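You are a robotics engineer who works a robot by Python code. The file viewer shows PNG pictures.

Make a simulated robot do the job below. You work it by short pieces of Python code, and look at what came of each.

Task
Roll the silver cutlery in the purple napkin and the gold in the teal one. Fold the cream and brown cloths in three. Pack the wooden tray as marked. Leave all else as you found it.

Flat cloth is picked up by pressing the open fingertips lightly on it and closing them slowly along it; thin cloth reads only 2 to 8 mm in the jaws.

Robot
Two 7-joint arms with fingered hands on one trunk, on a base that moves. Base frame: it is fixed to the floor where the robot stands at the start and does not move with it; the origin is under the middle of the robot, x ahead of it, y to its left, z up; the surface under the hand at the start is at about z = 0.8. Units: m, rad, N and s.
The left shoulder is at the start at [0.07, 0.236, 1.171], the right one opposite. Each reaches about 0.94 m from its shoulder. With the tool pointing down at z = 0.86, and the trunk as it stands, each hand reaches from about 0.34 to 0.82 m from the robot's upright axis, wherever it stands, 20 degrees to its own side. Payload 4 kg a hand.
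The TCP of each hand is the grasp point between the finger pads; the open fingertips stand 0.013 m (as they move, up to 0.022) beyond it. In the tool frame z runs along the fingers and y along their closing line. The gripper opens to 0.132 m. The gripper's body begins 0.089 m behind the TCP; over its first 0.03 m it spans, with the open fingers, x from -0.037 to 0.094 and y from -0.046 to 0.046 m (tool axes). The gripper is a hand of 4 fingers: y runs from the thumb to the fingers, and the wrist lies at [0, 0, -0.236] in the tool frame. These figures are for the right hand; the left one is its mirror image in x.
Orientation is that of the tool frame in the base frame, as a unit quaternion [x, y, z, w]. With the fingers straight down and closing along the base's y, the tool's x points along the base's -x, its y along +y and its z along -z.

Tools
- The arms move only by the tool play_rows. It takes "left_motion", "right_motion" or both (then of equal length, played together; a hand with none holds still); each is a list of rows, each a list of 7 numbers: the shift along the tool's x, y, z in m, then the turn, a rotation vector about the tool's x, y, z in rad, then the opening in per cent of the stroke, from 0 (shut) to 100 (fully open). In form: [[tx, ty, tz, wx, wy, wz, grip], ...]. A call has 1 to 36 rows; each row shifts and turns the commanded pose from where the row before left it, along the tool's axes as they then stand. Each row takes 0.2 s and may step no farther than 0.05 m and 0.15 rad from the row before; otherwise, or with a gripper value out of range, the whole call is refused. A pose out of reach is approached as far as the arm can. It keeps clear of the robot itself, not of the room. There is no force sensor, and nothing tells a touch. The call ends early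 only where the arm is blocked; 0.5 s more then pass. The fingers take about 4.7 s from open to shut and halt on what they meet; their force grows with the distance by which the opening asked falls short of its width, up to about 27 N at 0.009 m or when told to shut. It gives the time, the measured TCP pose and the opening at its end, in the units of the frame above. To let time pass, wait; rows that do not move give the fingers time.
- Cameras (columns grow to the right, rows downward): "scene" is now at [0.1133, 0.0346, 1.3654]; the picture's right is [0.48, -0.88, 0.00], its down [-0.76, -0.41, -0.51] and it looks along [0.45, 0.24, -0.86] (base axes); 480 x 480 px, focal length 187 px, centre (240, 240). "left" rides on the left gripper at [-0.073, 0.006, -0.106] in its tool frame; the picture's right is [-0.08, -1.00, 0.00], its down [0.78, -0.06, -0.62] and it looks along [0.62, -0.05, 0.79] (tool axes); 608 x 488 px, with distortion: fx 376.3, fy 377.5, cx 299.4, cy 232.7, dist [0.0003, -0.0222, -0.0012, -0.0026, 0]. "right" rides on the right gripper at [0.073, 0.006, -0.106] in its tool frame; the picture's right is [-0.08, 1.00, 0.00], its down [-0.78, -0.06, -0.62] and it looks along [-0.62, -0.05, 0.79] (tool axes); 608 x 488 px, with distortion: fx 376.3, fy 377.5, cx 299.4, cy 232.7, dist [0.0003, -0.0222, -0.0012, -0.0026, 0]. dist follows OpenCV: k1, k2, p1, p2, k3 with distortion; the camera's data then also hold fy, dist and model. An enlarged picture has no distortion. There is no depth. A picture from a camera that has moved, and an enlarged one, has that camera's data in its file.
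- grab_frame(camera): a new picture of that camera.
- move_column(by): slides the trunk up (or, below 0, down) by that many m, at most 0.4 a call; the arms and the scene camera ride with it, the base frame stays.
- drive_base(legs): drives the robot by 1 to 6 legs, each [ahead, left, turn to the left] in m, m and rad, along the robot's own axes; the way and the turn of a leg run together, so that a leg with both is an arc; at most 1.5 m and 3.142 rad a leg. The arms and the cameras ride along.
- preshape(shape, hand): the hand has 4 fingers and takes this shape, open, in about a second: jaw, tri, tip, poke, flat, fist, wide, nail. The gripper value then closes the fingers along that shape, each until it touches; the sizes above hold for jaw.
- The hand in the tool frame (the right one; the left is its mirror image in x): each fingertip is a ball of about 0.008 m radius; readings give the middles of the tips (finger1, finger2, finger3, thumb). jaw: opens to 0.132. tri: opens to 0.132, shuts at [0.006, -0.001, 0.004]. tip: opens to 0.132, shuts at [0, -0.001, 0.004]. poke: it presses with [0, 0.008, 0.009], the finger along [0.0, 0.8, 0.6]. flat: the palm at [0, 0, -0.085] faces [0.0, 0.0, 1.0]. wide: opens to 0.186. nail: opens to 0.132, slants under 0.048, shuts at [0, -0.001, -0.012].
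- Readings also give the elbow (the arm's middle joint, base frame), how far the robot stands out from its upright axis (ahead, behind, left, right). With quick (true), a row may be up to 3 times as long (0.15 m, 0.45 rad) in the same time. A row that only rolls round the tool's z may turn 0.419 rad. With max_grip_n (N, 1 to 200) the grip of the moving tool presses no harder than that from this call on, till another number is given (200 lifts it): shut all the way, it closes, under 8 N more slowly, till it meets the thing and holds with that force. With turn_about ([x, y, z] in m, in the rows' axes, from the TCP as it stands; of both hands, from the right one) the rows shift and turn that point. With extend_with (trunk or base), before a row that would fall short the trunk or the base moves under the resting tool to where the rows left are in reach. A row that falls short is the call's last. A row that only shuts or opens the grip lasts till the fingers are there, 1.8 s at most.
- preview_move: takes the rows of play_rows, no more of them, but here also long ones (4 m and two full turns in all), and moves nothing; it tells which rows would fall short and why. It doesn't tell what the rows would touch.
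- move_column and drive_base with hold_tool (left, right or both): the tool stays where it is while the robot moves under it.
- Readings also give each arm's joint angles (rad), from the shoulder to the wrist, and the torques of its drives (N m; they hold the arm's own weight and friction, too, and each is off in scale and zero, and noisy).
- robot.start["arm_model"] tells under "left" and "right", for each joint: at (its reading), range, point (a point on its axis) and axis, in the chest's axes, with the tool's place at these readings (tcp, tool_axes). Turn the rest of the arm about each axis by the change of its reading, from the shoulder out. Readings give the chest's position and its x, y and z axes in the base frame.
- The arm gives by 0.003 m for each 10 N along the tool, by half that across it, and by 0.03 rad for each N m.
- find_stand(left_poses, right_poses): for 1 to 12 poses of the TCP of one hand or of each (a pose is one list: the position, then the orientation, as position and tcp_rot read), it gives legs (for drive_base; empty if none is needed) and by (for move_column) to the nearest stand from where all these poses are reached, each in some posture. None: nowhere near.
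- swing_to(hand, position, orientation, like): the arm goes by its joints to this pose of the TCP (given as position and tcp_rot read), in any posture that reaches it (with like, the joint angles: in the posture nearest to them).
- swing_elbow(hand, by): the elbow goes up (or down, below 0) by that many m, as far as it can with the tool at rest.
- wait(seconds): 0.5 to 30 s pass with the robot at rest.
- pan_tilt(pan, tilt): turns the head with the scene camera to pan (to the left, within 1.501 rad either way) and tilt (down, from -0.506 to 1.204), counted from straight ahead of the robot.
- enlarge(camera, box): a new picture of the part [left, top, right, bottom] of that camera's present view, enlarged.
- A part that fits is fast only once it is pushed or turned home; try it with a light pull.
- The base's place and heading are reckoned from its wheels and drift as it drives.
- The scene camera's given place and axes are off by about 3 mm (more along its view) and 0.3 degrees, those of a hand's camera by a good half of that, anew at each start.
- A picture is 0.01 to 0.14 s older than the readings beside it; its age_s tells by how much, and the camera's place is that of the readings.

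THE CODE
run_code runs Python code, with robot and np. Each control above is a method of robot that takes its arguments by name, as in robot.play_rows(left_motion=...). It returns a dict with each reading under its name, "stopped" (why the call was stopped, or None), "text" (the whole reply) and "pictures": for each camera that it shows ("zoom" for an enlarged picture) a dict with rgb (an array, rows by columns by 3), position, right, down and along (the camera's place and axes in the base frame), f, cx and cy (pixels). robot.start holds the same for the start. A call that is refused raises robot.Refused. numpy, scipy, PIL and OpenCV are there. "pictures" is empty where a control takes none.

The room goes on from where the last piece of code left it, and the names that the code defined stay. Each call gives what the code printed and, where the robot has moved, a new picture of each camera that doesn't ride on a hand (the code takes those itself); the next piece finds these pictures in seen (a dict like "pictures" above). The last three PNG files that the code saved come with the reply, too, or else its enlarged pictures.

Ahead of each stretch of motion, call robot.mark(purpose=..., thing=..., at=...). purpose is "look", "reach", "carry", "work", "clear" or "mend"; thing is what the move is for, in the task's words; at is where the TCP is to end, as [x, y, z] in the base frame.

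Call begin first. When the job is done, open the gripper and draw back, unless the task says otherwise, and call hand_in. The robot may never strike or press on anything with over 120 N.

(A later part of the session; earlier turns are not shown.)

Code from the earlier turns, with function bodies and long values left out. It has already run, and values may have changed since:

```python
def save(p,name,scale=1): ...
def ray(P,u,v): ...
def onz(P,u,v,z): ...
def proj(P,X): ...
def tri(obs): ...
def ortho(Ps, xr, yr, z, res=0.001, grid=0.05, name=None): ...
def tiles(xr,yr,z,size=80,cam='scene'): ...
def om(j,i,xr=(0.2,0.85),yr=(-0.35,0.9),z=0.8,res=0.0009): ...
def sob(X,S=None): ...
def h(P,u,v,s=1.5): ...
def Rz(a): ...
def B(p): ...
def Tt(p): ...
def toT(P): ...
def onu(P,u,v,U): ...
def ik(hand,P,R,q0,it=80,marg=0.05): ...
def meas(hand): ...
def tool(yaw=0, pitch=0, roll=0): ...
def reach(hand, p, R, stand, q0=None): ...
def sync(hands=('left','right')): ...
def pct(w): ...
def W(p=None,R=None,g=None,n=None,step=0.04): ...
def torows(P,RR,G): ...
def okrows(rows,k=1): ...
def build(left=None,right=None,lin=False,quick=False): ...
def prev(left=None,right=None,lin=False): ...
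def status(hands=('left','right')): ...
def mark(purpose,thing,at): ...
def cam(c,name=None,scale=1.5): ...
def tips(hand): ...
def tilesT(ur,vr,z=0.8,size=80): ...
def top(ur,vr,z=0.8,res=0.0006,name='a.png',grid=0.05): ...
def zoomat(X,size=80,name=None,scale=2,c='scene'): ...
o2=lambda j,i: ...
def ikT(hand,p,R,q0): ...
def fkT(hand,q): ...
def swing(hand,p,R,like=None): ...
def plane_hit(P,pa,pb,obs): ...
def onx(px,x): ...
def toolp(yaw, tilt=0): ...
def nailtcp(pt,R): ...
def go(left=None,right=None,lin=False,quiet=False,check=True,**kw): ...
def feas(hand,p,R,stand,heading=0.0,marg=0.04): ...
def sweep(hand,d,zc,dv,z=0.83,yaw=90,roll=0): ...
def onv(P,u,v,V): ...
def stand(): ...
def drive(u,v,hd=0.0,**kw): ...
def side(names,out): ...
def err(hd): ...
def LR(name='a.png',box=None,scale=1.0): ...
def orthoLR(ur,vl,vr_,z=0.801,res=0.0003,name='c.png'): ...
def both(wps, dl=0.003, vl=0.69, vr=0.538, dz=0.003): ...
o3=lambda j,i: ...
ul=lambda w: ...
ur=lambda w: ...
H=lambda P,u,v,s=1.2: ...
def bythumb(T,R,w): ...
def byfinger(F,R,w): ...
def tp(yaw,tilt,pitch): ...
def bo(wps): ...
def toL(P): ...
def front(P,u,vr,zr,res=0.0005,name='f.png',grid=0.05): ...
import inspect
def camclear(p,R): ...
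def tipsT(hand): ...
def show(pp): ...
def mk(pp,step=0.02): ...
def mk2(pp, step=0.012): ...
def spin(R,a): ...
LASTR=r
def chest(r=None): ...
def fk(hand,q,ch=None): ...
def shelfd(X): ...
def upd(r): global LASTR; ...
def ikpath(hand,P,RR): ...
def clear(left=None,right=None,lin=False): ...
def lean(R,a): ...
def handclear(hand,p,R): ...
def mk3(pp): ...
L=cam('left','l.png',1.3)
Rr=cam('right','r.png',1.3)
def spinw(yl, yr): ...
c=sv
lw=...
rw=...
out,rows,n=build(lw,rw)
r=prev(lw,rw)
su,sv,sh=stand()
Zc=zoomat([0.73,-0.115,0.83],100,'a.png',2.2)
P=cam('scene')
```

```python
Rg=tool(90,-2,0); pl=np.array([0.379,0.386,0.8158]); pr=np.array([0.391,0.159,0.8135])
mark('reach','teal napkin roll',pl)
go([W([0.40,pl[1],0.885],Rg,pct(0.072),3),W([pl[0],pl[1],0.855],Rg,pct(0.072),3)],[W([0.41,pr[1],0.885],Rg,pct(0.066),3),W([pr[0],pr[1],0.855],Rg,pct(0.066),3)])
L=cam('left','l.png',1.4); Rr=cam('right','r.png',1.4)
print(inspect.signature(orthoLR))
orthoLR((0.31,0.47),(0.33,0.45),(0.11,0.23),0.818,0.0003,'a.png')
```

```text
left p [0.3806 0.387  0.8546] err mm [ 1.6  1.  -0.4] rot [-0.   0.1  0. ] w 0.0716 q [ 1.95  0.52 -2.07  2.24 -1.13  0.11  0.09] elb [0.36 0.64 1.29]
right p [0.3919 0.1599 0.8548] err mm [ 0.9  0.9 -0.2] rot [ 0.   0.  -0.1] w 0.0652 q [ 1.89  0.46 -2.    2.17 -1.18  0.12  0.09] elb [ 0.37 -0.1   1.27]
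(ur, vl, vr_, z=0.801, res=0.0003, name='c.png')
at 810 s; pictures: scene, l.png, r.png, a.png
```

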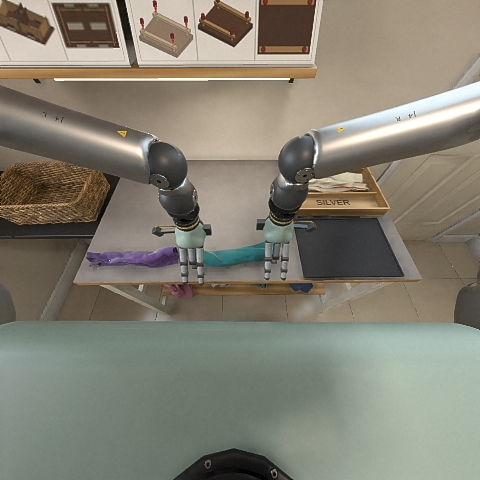

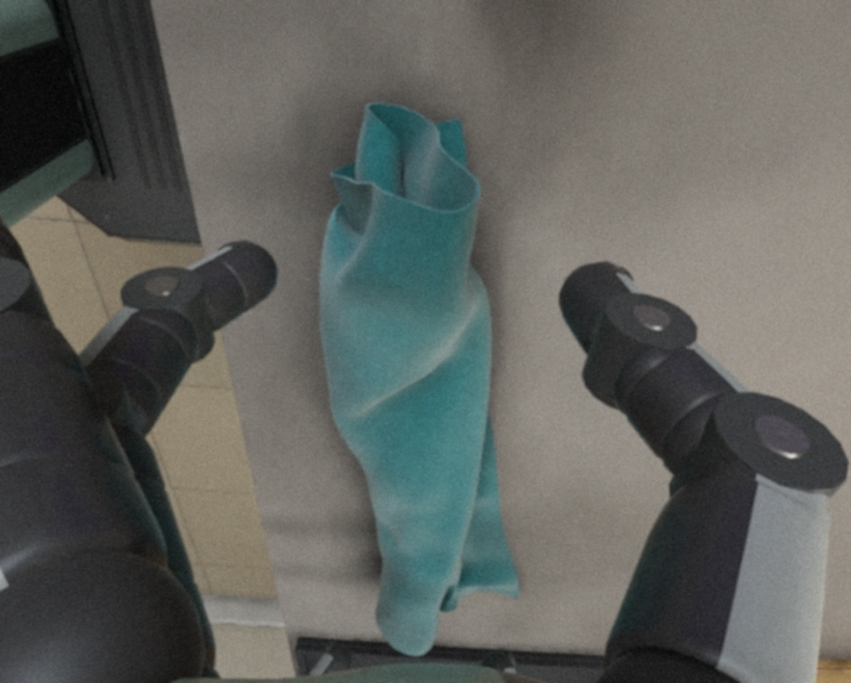

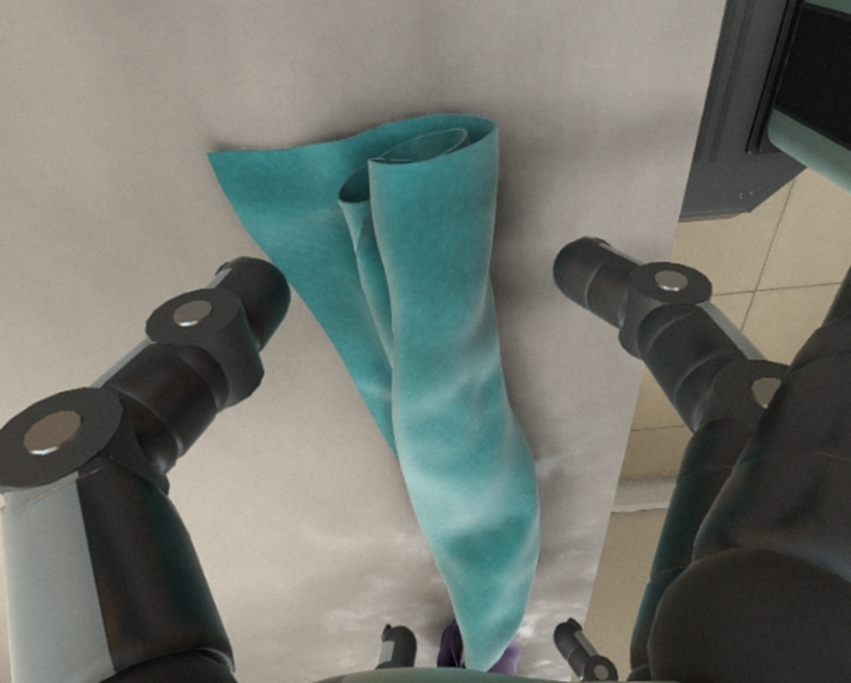

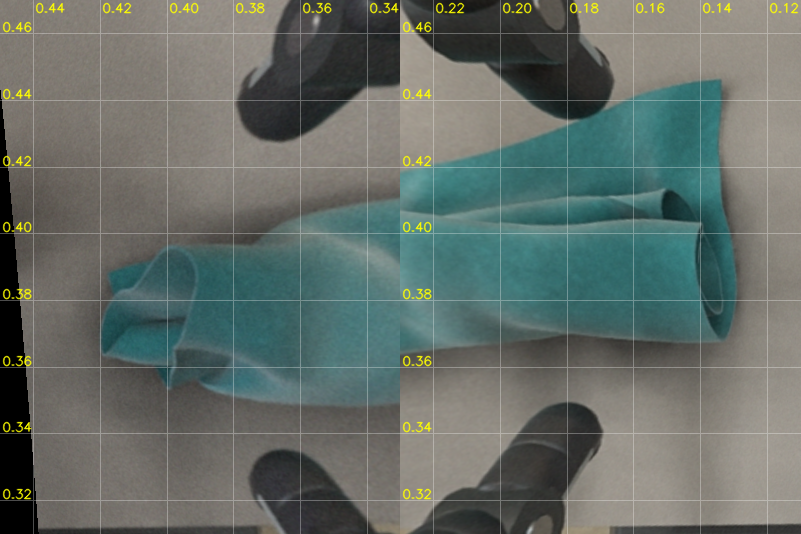

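```python
pl=np.array([0.375,0.387,0.8158]); pr=np.array([0.391,0.155,0.8132])
mark('reach','teal napkin roll',pl)
go([W([pl[0],pl[1],0.828],Rg,pct(0.066),2),W(pl,Rg,pct(0.064),2)],[W([pr[0],pr[1],0.826],Rg,pct(0.066),2),W(pr,Rg,pct(0.064),2)],quiet=True)
go([W(None,None,pct(0.004),12),W(None,None,0,1)],[W(None,None,pct(0.004),12),W(None,None,0,1)],lin=True,max_grip_n=20)
mark('carry','teal napkin roll',[pl[0],pl[1],0.85])
if min(LASTR['left_grip_width'],LASTR['right_grip_width'])>0.005:
    go([W([pl[0]+0.002,pl[1]-0.002,0.852],Rg,0,5)],[W([pr[0]-0.002,pr[1]+0.002,0.85],Rg,0,5)])
L=cam('left','l.png',1.4); Rr=cam('right','r.png',1.4)
Zc=zoomat([0.385,0.275,0.84],130,'z.png',2.2)
```

```text
left p [0.3761 0.3878 0.8157] err mm [ 1.1  0.8 -0.1] rot [0. 0. 0.] w 0.0107 q [ 1.86  0.5  -2.11  2.21 -1.1   0.01  0.07] elb [0.37 0.64 1.26]
right p [0.3918 0.1564 0.8132] err mm [ 0.8  1.4 -0. ] rot [ 0.1 -0.1 -0.2] w 0.0103 q [ 1.8   0.45 -2.05  2.13 -1.14  0.02  0.05] elb [ 0.38 -0.1   1.25]
left p [0.3785 0.3862 0.8516] err mm [ 1.5  1.2 -0.4] rot [ 0.   0.  -0.1] w 0.0103 q [ 1.94  0.51 -2.07  2.24 -1.13  0.1   0.09] elb [0.36 0.64 1.28]
right p [0.3894 0.1576 0.8499] err mm [ 0.4  0.6 -0.1] rot [ 0.1 -0.1 -0.1] w 0.0102 q [ 1.87  0.47 -1.99  2.17 -1.19  0.1   0.09] elb [ 0.37 -0.11  1.27]
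at 819 s; pictures: scene, l.png, r.png, z.png
```

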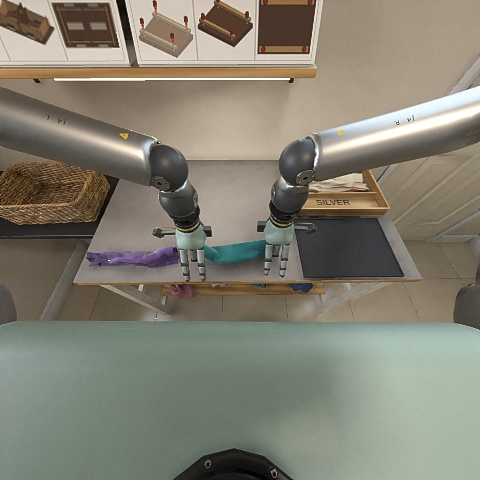

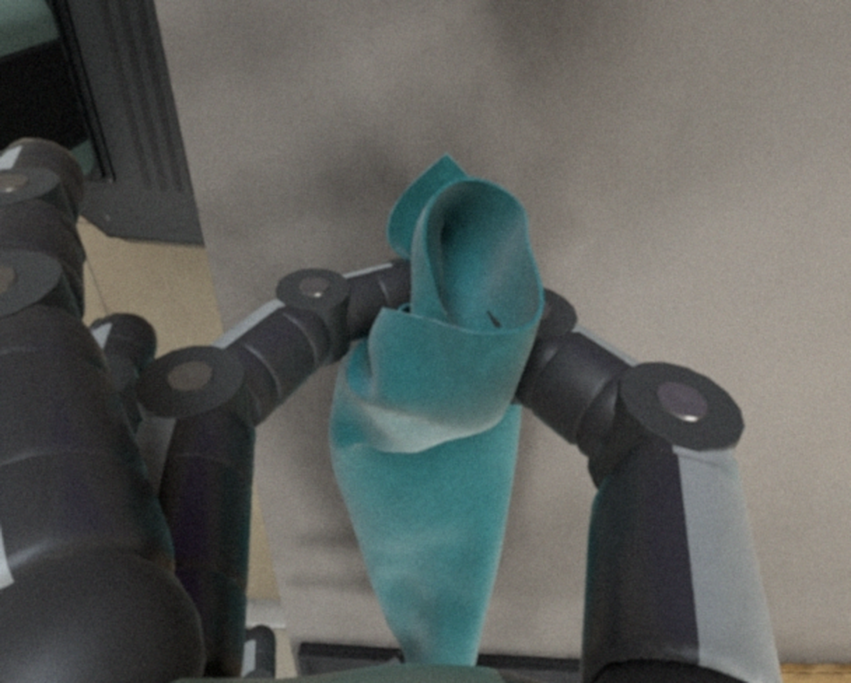

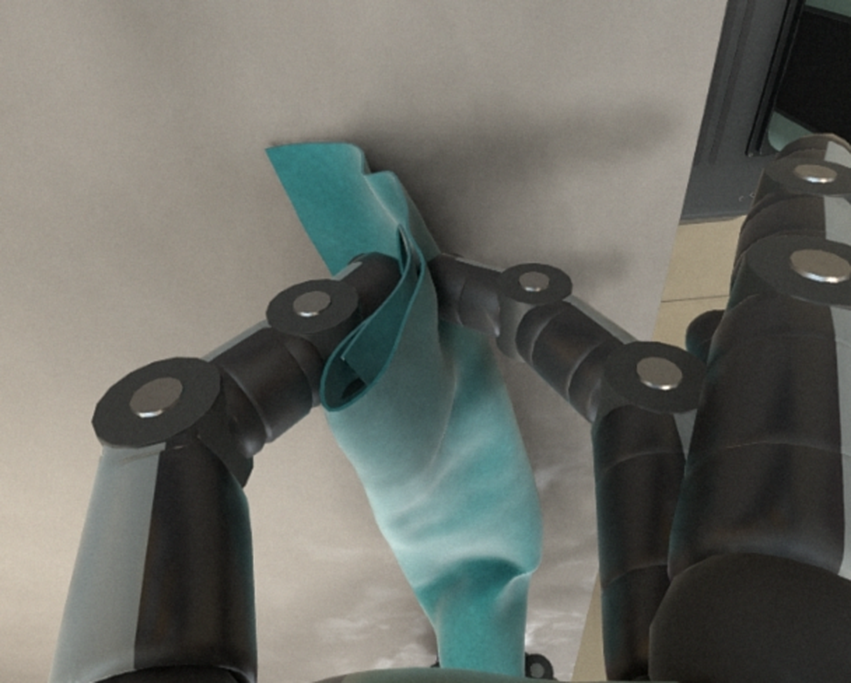

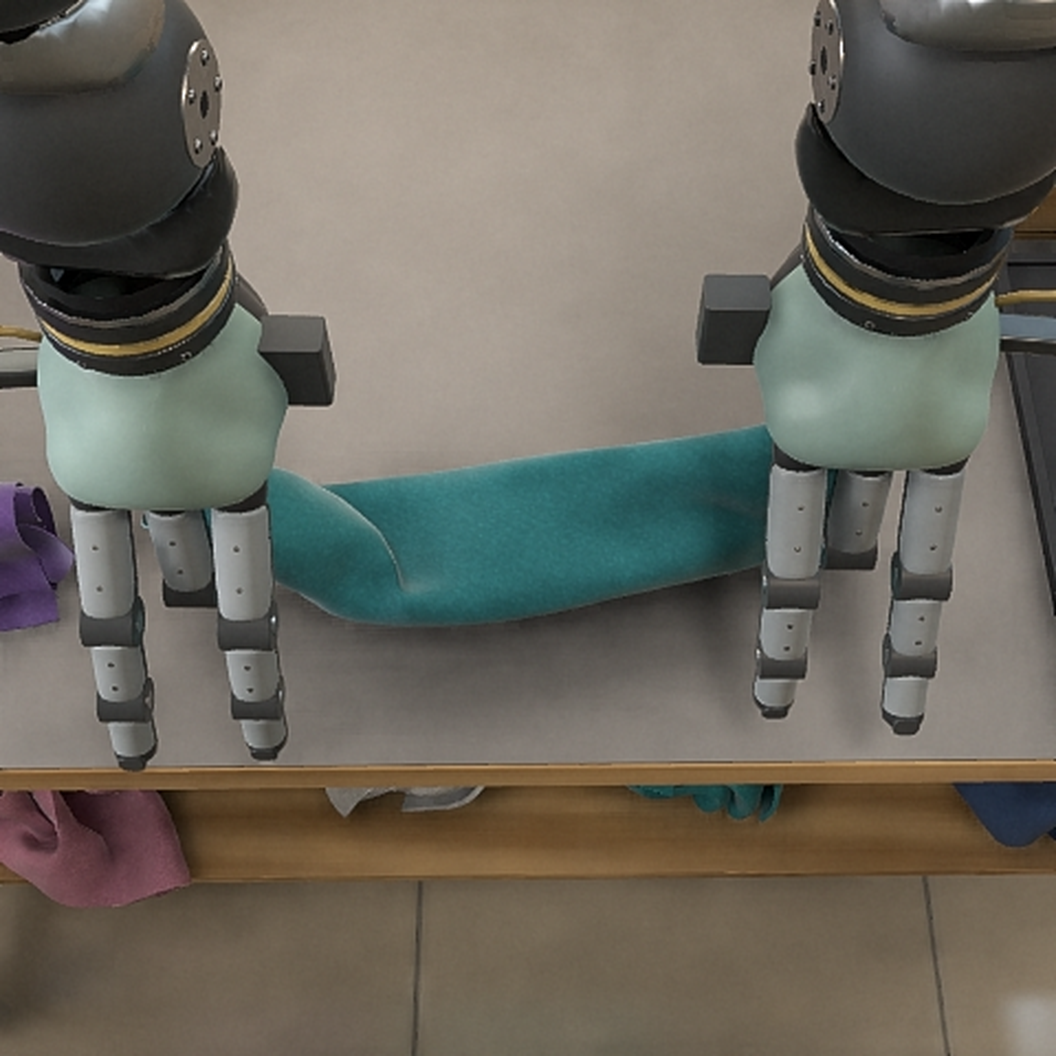

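```python
mark('carry','teal napkin roll',[0.49,0.0,0.96])
go([W([0.40,0.385,0.90],tool(90,0),0,3),W([0.49,0.385,0.96],tool(90,8),0,5)],[W([0.40,0.157,0.898],tool(90,0),0,3),W([0.486,0.157,0.958],tool(90,8),0,5)])
if min(LASTR['left_grip_width'],LASTR['right_grip_width'])>0.005:
    drive(-0.003,-0.125)
status()
Zc=zoomat([0.66,-0.115,0.88],140,'z.png',2.2)
L=cam('left','l.png',1.4); Rr=cam('right','r.png',1.4)
```

```text
left p [0.4905 0.386  0.9595] err mm [ 0.5  1.  -0.5] rot [-0.1 -0.1 -0.2] w 0.0103 q [ 2.14  0.51 -2.    2.03 -1.21  0.24 -0.09] elb [0.34 0.64 1.34]
right p [0.4864 0.1576 0.9584] err mm [0.4 0.6 0.4] rot [ 0.  -0.1 -0.2] w 0.0102 q [ 2.13  0.46 -1.99  2.02 -1.21  0.24 -0.04] elb [ 0.34 -0.1   1.35]
stand [ 0.0034 -0.1245  0.0072]
left p [0.5    0.0033 0.9594] err mm [0. 0. 0.] rot [0. 0. 0.] w 0.0103 q [ 2.14  0.51 -2.    2.03 -1.21  0.24 -0.09] elb [0.34 0.26 1.34]
right p [ 0.4978 -0.2249  0.9575] err mm [0. 0. 0.] rot [0. 0. 0.] w 0.0102 q [ 2.13  0.46 -1.99  2.02 -1.21  0.24 -0.04] elb [ 0.35 -0.48  1.35]
at 833 s; pictures: scene, z.png, l.png, r.png
```

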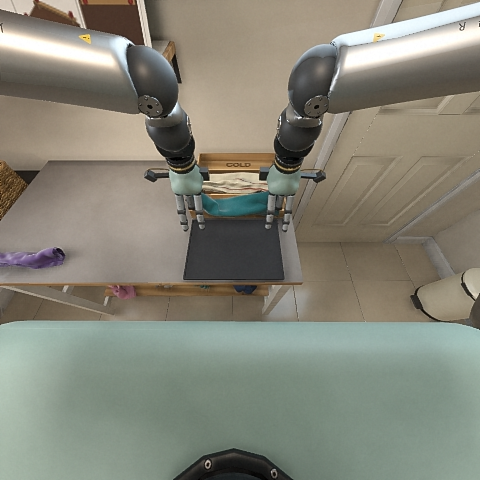

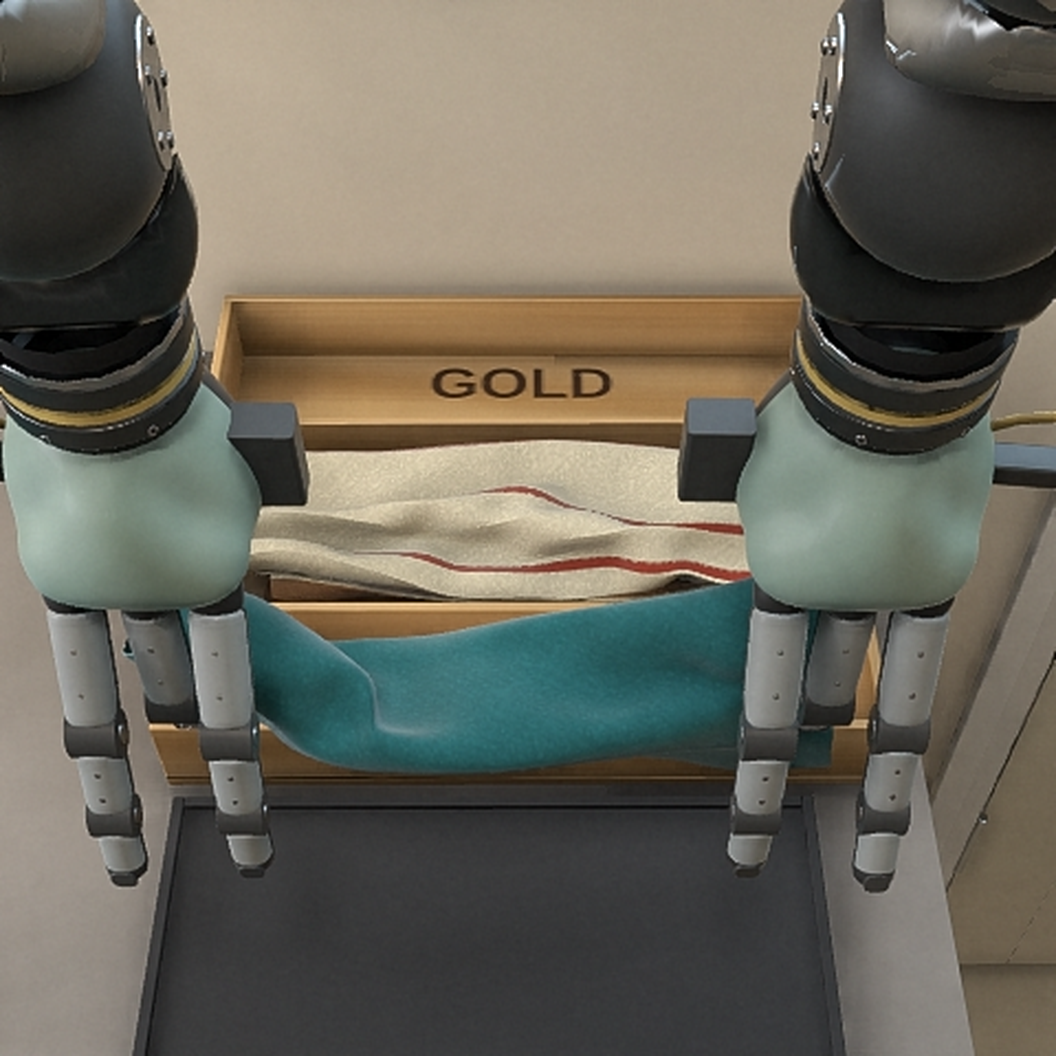

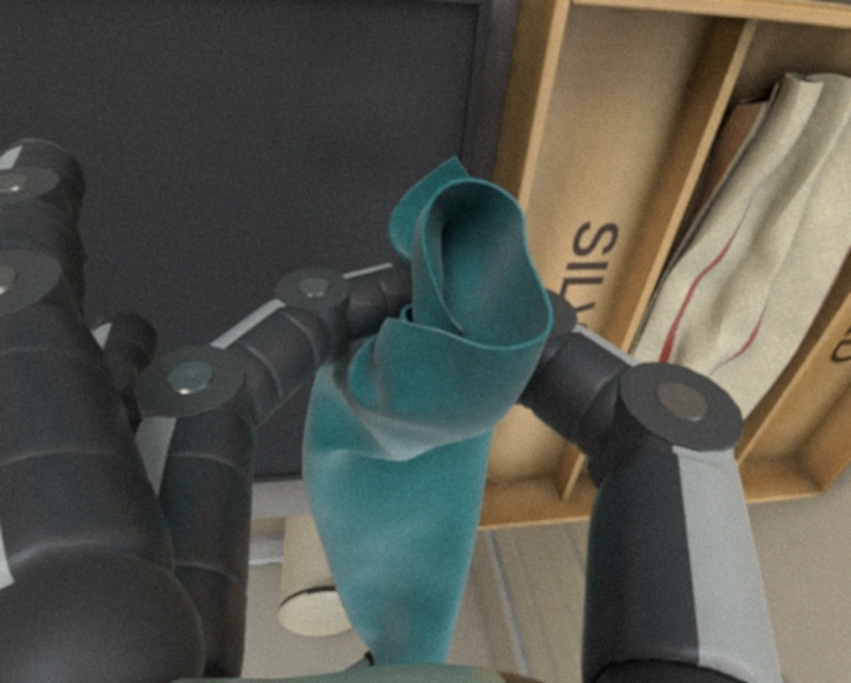

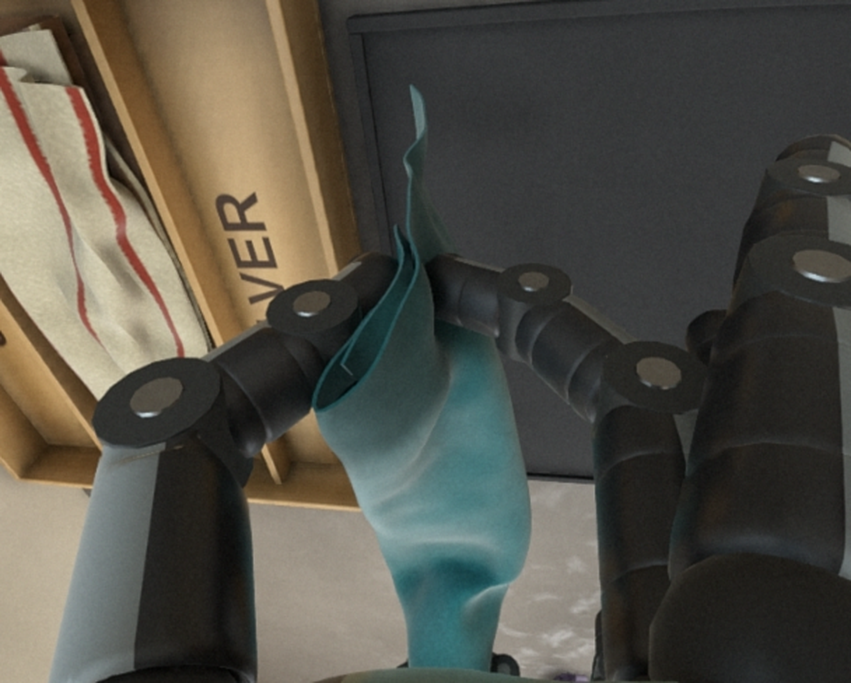

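```python
for x,y in [(224,296),(500,296),(800,296),(153,727),(868,722)]: print('tray rim',onz(Zc,x/2.2,y/2.2,0.85).round(4))
for x,y in [(310,421),(680,421),(300,606),(600,602)]: print('div',onz(Zc,x/2.2,y/2.2,0.842).round(4))
print('tail',tri([h(Rr,412,86,1.4),h(Zc,831,766,2.2)]))
print('L div1',onz(L,750/1.4,25/1.4,0.842).round(3),'L rim in',onz(L,660/1.4,8/1.4,0.85).round(3),'far R corner',onz(L,822/1.4,492/1.4,0.85).round(3))
print('R div1',onz(Rr,85/1.4,5/1.4,0.842).round(3))
vl,vr=0.001,-0.224
lw=[W([0.62,vl,0.965],tool(90,15,2),0,4),W([0.78,vl,0.955],tool(90,28,0),0,6),W([0.85,vl,0.93],tool(90,33,0),0,4),W([0.842,vl-0.008,0.88],tool(90,29,0),0,5)]
rw=[W([0.616,vr,0.965],tool(90,15,2),0,4),W([0.776,vr,0.955],tool(90,28,2),0,6),W([0.846,vr,0.93],tool(90,33,4),0,4),W([0.838,vr+0.008,0.88],tool(90,29,4),0,5)]
r=prev(lw,rw); J=clear(lw,rw)
```

```text
tray rim [0.8895 0.0703 0.85  ]
tray rim [ 0.8907 -0.0953  0.85  ]
tray rim [ 0.8921 -0.2751  0.85  ]
tray rim [0.5584 0.0644 0.85  ]
tray rim [ 0.5643 -0.2794  0.85  ]
div [0.788  0.0106 0.842 ]
div [ 0.7897 -0.1995  0.842 ]
div [0.6456 0.003  0.842 ]
div [ 0.6496 -0.152   0.842 ]
tail (array([ 0.50927836, -0.25108065,  0.88453108]), [0.0017787715097006193, 0.0017787715097006755])
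L div1 [0.652 0.054 0.842] L rim in [0.604 0.057 0.85 ] far R corner [ 0.909 -0.293  0.85 ]
R div1 [ 0.644 -0.277  0.842]
preview 19 rows: every row is in reach
left fingertips at the last pose, as now bent (base frame): [[0.763, 0.109, 0.839], [0.832, 0.094, 0.877], [0.773, 0.064, 0.839], [0.847, 0.096, 0.884]]
right fingertips at the last pose, as now bent (base frame): [[0.786, -0.142, 0.837], [0.853, -0.114, 0.876], [0.788, -0.096, 0.841], [0.867, -0.113, 0.885]]
left shelf gap J5 [0.201, 0.18, 0.159, 0.14, 0.122, 0.104, 0.087, 0.07, 0.055, 0.042, 0.031, 0.02, 0.012, 0.008, 0.006, 0.006, 0.008, 0.01, 0.014, 0.019] J6 min 0.012
right shelf gap J5 [0.318, 0.304, 0.291, 0.28, 0.27, 0.26, 0.251, 0.243, 0.236, 0.231, 0.227, 0.224, 0.221, 0.22, 0.223, 0.221, 0.219, 0.216, 0.214, 0.212] J6 min 0.244
J5 separation min 0.199
at 835 s; pictures: scene
```

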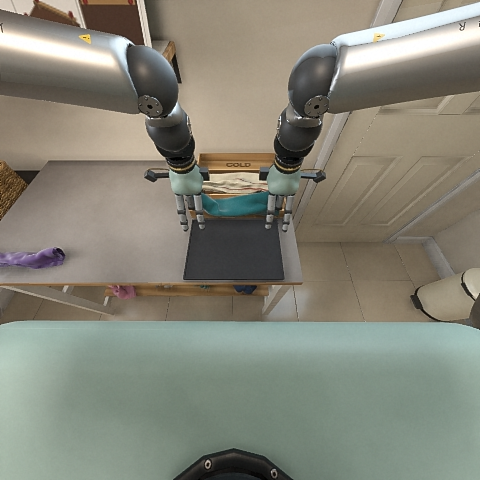

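```python
vl,vr=-0.001,-0.226
lw=[W([0.62,vl,0.962],tool(90,16,4),0,4),W([0.78,vl,0.952],tool(90,30,7),0,6),W([0.852,vl,0.925],tool(90,36,7),0,4),W([0.845,vl-0.008,0.884],tool(90,30,4),0,5)]
rw=[W([0.616,vr,0.962],tool(90,16,3),0,4),W([0.778,vr,0.952],tool(90,30,5),0,6),W([0.85,vr,0.925],tool(90,36,6),0,4),W([0.841,vr+0.008,0.884],tool(90,30,4),0,5)]
J=clear(lw,rw)
out,rows,n=build(lw,rw); TL,TR=tipsT('left'),tipsT('right')
for (p,R),(p2,R2) in list(zip(zip(*out['left'][:2]),zip(*out['right'][:2])))[-5::2]: print((p+TL@R.T)[[0,2]].round(3).tolist(),(p2+TR@R2.T)[[0,2]].round(3).tolist())
print(min(handclear('left',p,R) for p,R in zip(*out['left'][:2])))
mark('carry','teal napkin roll',[0.845,vl-0.008,0.884])
if (shelfd(J['left'][:,4])-0.067).min()>0.012:
    go(lw,rw)
    Zc=zoomat([0.80,-0.11,0.85],100,'z.png',2.2)
    L=cam('left','l.png',1.4); Rr=cam('right','r.png',1.4)
```

```text
left shelf gap J5 [0.201, 0.181, 0.163, 0.145, 0.13, 0.114, 0.1, 0.086, 0.074, 0.065, 0.057, 0.048, 0.04, 0.036, 0.034, 0.033, 0.032, 0.033, 0.035, 0.038] J6 min 0.041
right shelf gap J5 [0.318, 0.306, 0.296, 0.286, 0.278, 0.27, 0.263, 0.257, 0.252, 0.248, 0.246, 0.242, 0.238, 0.236, 0.238, 0.234, 0.229, 0.224, 0.219, 0.215] J6 min 0.253
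J5 separation min 0.182
[[0.786, 0.027, 0.871], [0.79, -0.019, 0.868]] [[0.78, -0.243, 0.866], [0.789, -0.198, 0.872]]
[[0.782, 0.023, 0.857], [0.786, -0.024, 0.855]] [[0.777, -0.241, 0.853], [0.785, -0.196, 0.858]]
[[0.775, 0.017, 0.842], [0.779, -0.029, 0.84]] [[0.768, -0.238, 0.839], [0.776, -0.192, 0.843]]
0.038
left p [ 0.8477 -0.01    0.8836] err mm [ 2.7 -1.  -0.4] rot [-0.3  0.  -0.1] w 0.0102 q [ 1.65 -0.09 -2.23  0.47 -0.91  0.23 -0.81] elb [0.41 0.06 1.19]
right p [ 0.8408 -0.2171  0.8844] err mm [-0.2  0.9  0.4] rot [-0.3 -0.1  0.3] w 0.01 q [ 1.72  0.04 -2.22  0.73 -0.78  0.21 -0.64] elb [ 0.42 -0.35  1.22]
at 841 s; pictures: scene, z.png, l.png, r.png
```

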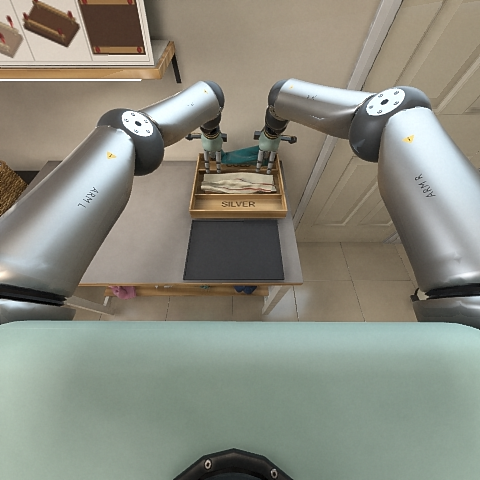

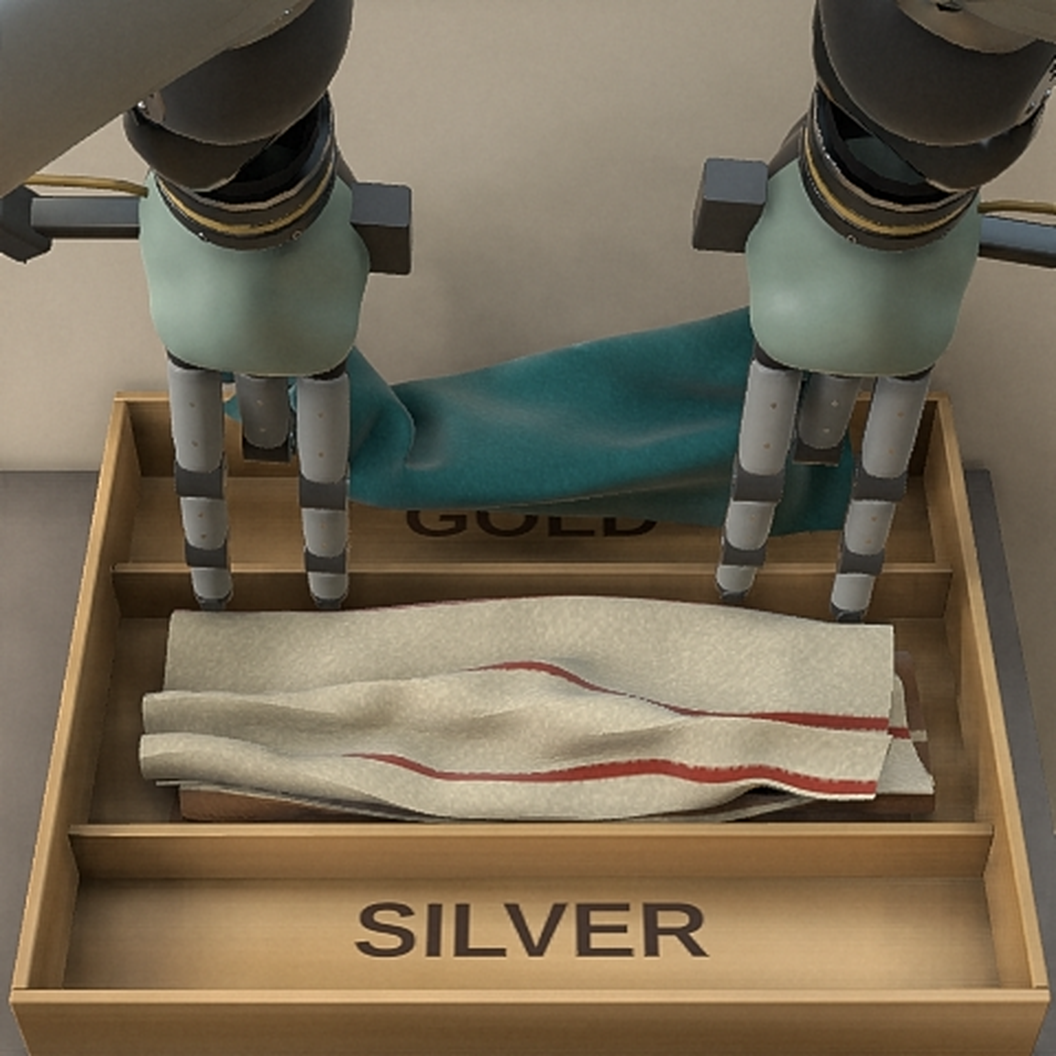

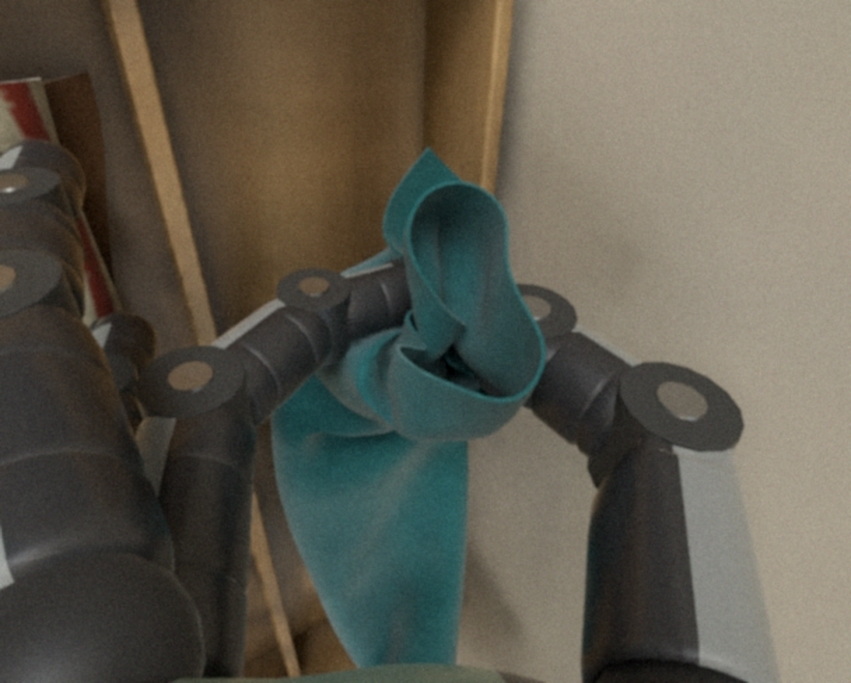

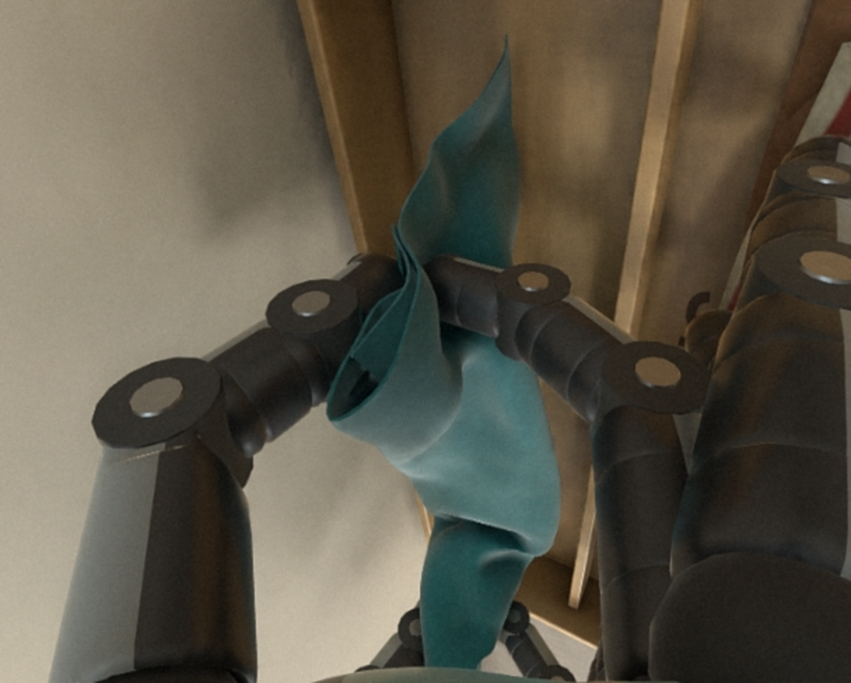

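```python
Rl_,Rr_=tool(90,29,4),tool(90,29,4)
mark('carry','teal napkin roll',[0.844,-0.017,0.881])
go([W([0.844,-0.017,0.881],Rl_,0,4)],[W([0.842,-0.209,0.880],Rr_,0,4)],quiet=True)
Zc=zoomat([0.80,-0.11,0.85],100,'a.png',2.2)
mark('clear','teal napkin roll',[0.84,-0.017,0.885])
go([W([0.844,-0.017,0.883],None,pct(0.014),4),W([0.843,-0.017,0.884],None,pct(0.04),8)],[W([0.842,-0.209,0.882],None,pct(0.014),4),W([0.840,-0.209,0.883],None,pct(0.04),8)],lin=True)
Zc=zoomat([0.80,-0.11,0.85],100,'z.png',2.2)
L=cam('left','l.png',1.4); Rr=cam('right','r.png',1.4)
```

```text
left p [ 0.8464 -0.0175  0.8838] err mm [ 3.4 -0.5 -0.2] rot [-0.1  0.1 -0.2] w 0.0379 q [ 1.61 -0.17 -2.31  0.32 -0.92  0.35 -0.82] elb [0.41 0.03 1.18]
right p [ 0.839  -0.208   0.8828] err mm [-1.   1.  -0.2] rot [-0.2 -0.   0.2] w 0.0378 q [ 1.7   0.01 -2.23  0.68 -0.8   0.25 -0.64] elb [ 0.42 -0.33  1.21]
at 847 s; pictures: scene, z.png, l.png, r.png
```

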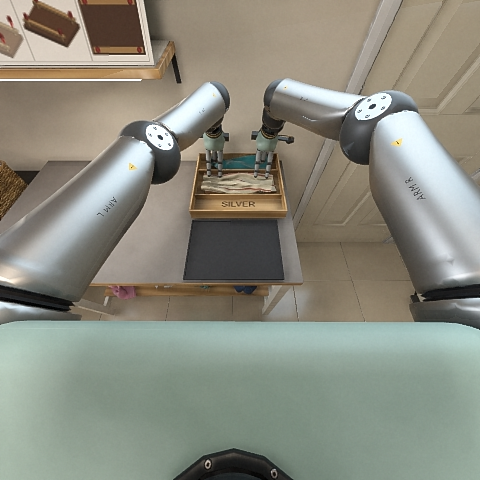

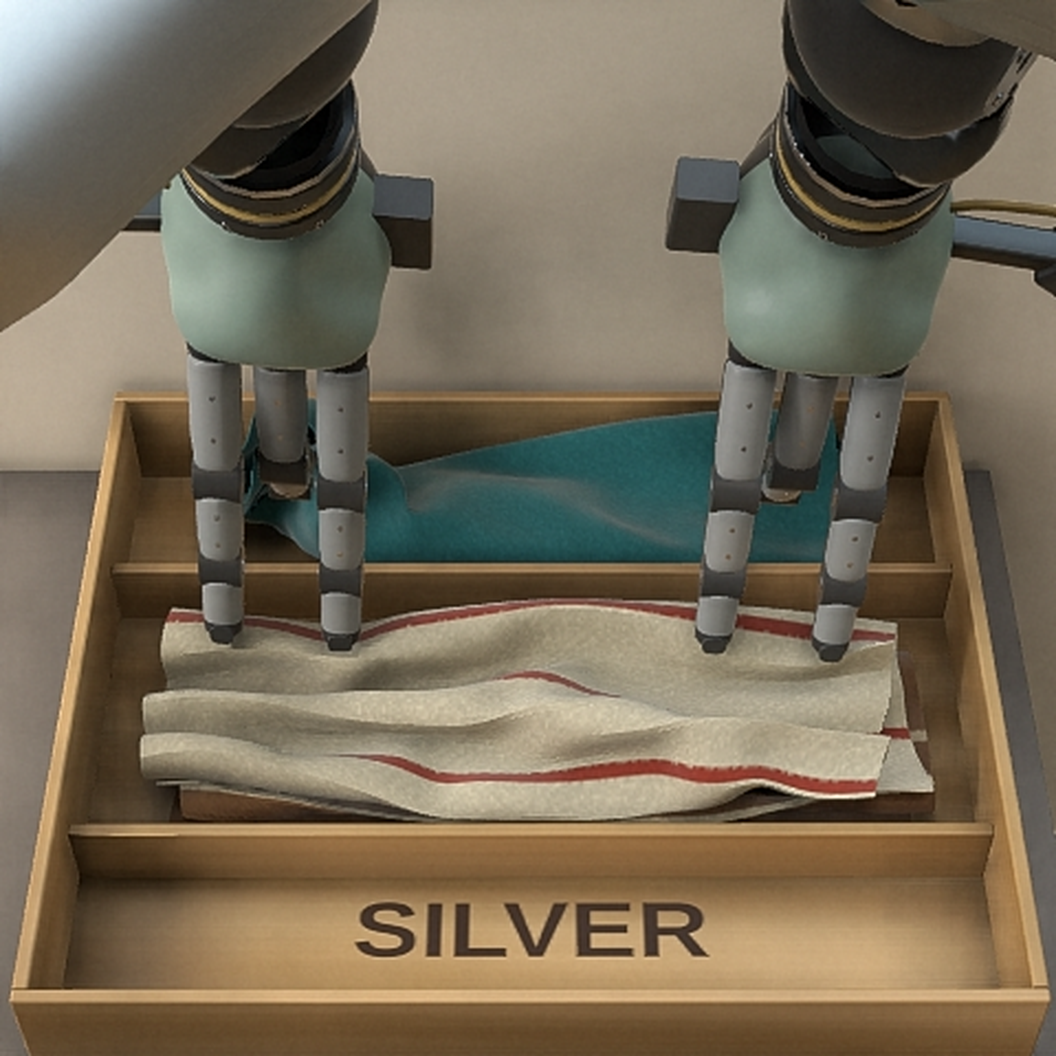

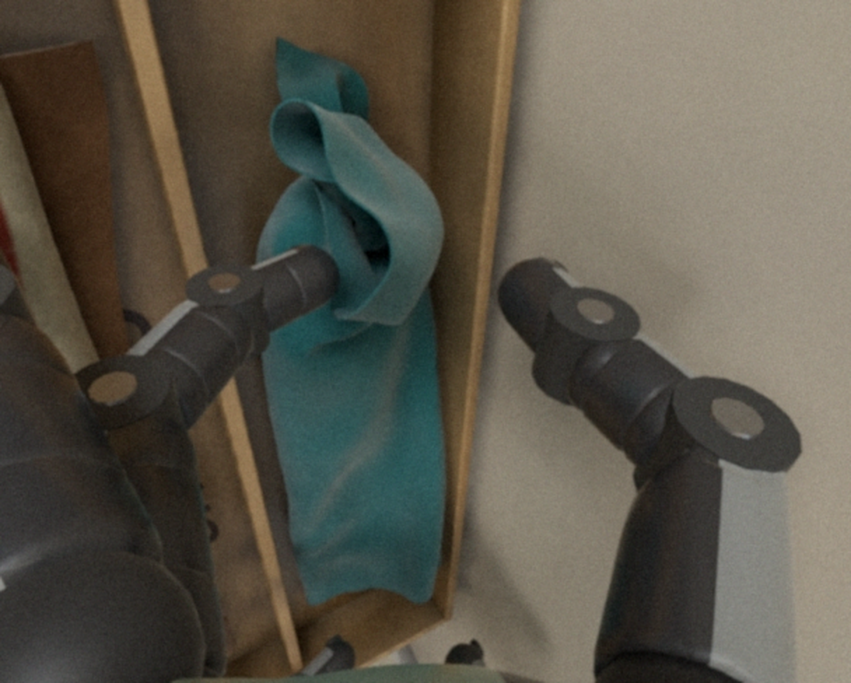

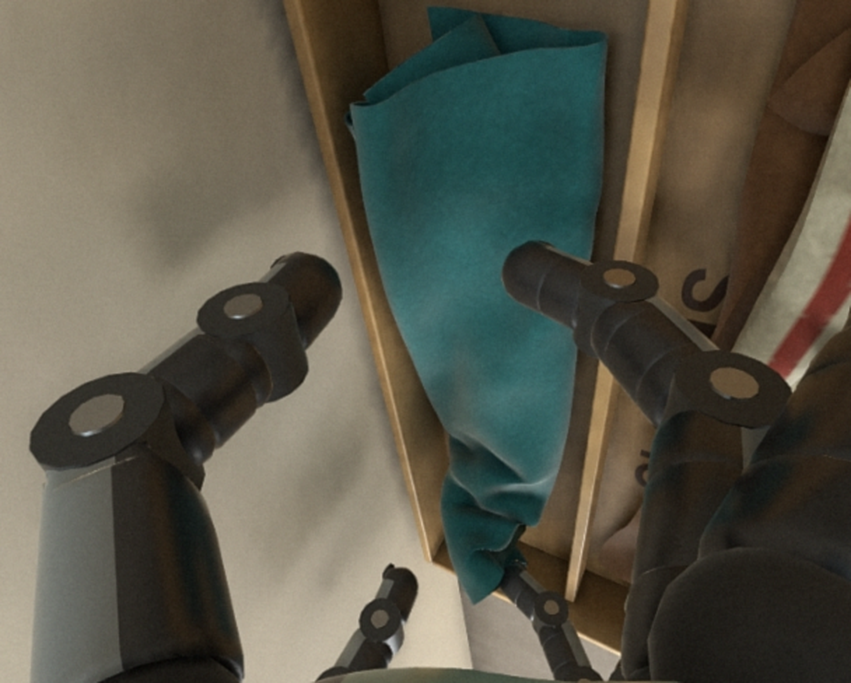

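```python
mark('clear','teal napkin roll',[0.80,0.0,0.935])
lw=[W([0.84,-0.012,0.905],tool(90,31,5),pct(0.044),2),W([0.80,0.005,0.935],tool(90,30,5),pct(0.044),3)]
rw=[W([0.838,-0.212,0.905],tool(90,31,4),pct(0.04),2),W([0.79,-0.235,0.93],tool(90,28,4),pct(0.04),3)]
J=clear(lw,rw)
go(lw,rw)
Zc=zoomat([0.80,-0.11,0.85],100,'z.png',2.2)
L=cam('left','l.png',1.5); Rr=cam('right','r.png',1.5)
```

```text
left shelf gap J5 [0.046, 0.04, 0.036, 0.032, 0.029, 0.029] J6 min 0.031
right shelf gap J5 [0.204, 0.207, 0.211, 0.216, 0.228, 0.243] J6 min 0.243
J5 separation min 0.161
left p [0.7998 0.0052 0.9349] err mm [-0.2  0.2 -0.1] rot [ 0.1 -0.1 -0. ] w 0.0418 q [ 1.8   0.17 -2.    0.98 -1.06 -0.04 -0.74] elb [0.41 0.14 1.25]
right p [ 0.7894 -0.2333  0.9302] err mm [-0.6  1.7  0.2] rot [-0.2  0.   0. ] w 0.0379 q [ 1.86  0.24 -2.1   1.1  -0.92  0.1  -0.59] elb [ 0.41 -0.41  1.27]
at 849 s; pictures: scene, z.png, l.png, r.png
```

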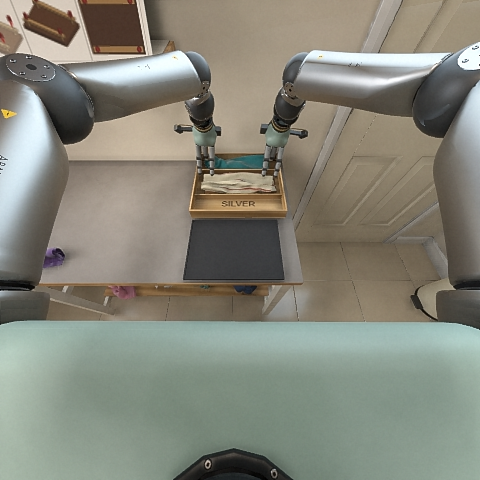

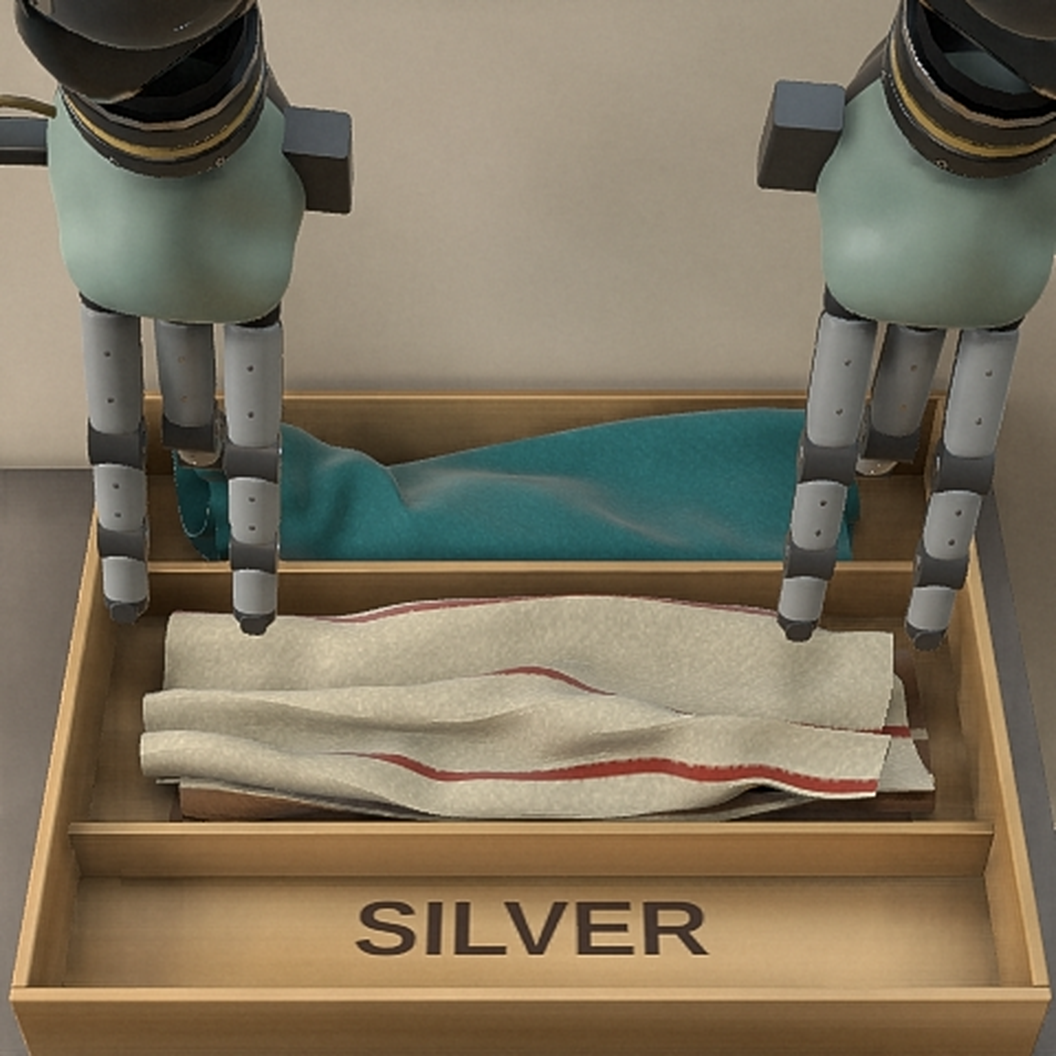

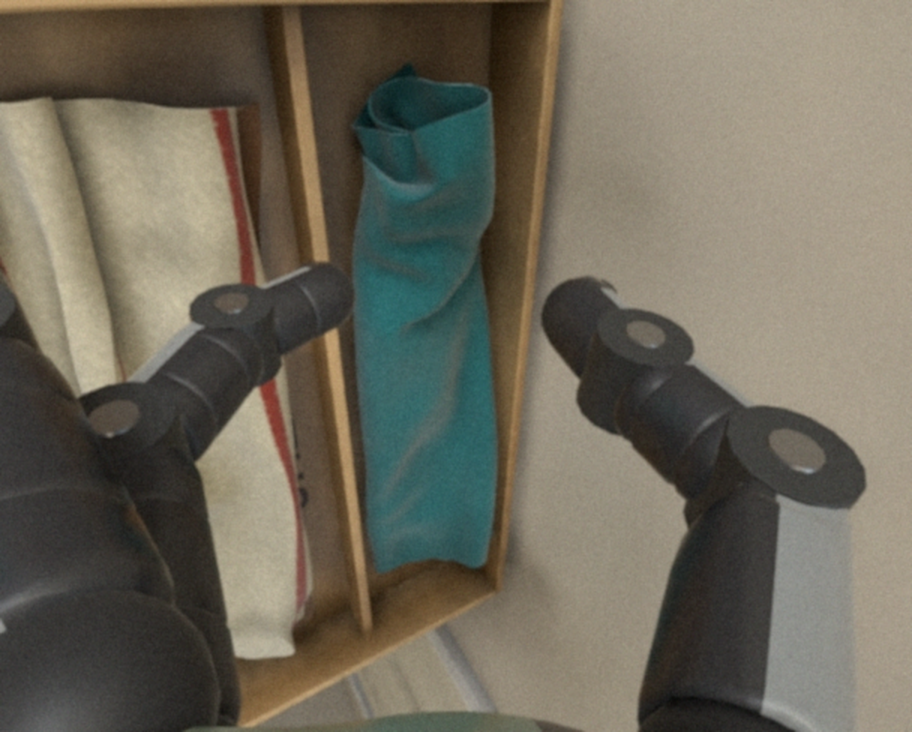

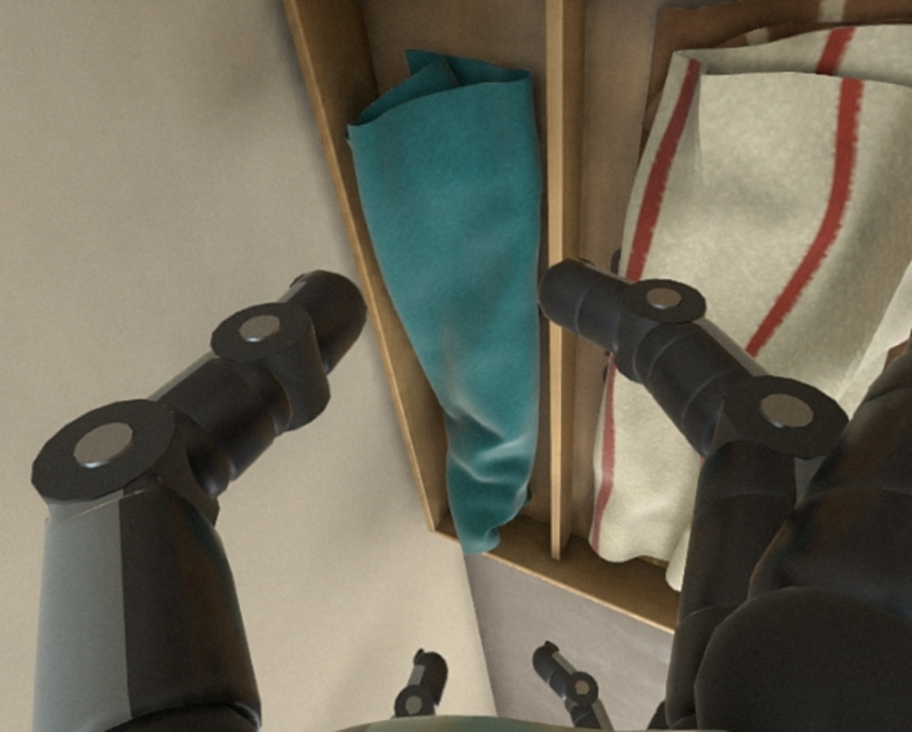

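```python
status()
cam('scene','s.png',2)
```

```text
left p [0.7998 0.0052 0.9349] err mm [-0.2  0.2 -0.1] rot [ 0.1 -0.1 -0. ] w 0.0418 q [ 1.8   0.17 -2.    0.98 -1.06 -0.04 -0.74] elb [0.41 0.14 1.25]
right p [ 0.7894 -0.2333  0.9302] err mm [-0.6  1.7  0.2] rot [-0.2  0.   0. ] w 0.0379 q [ 1.86  0.24 -2.1   1.1  -0.92  0.1  -0.59] elb [ 0.41 -0.41  1.27]
at 849 s; pictures: s.png
```

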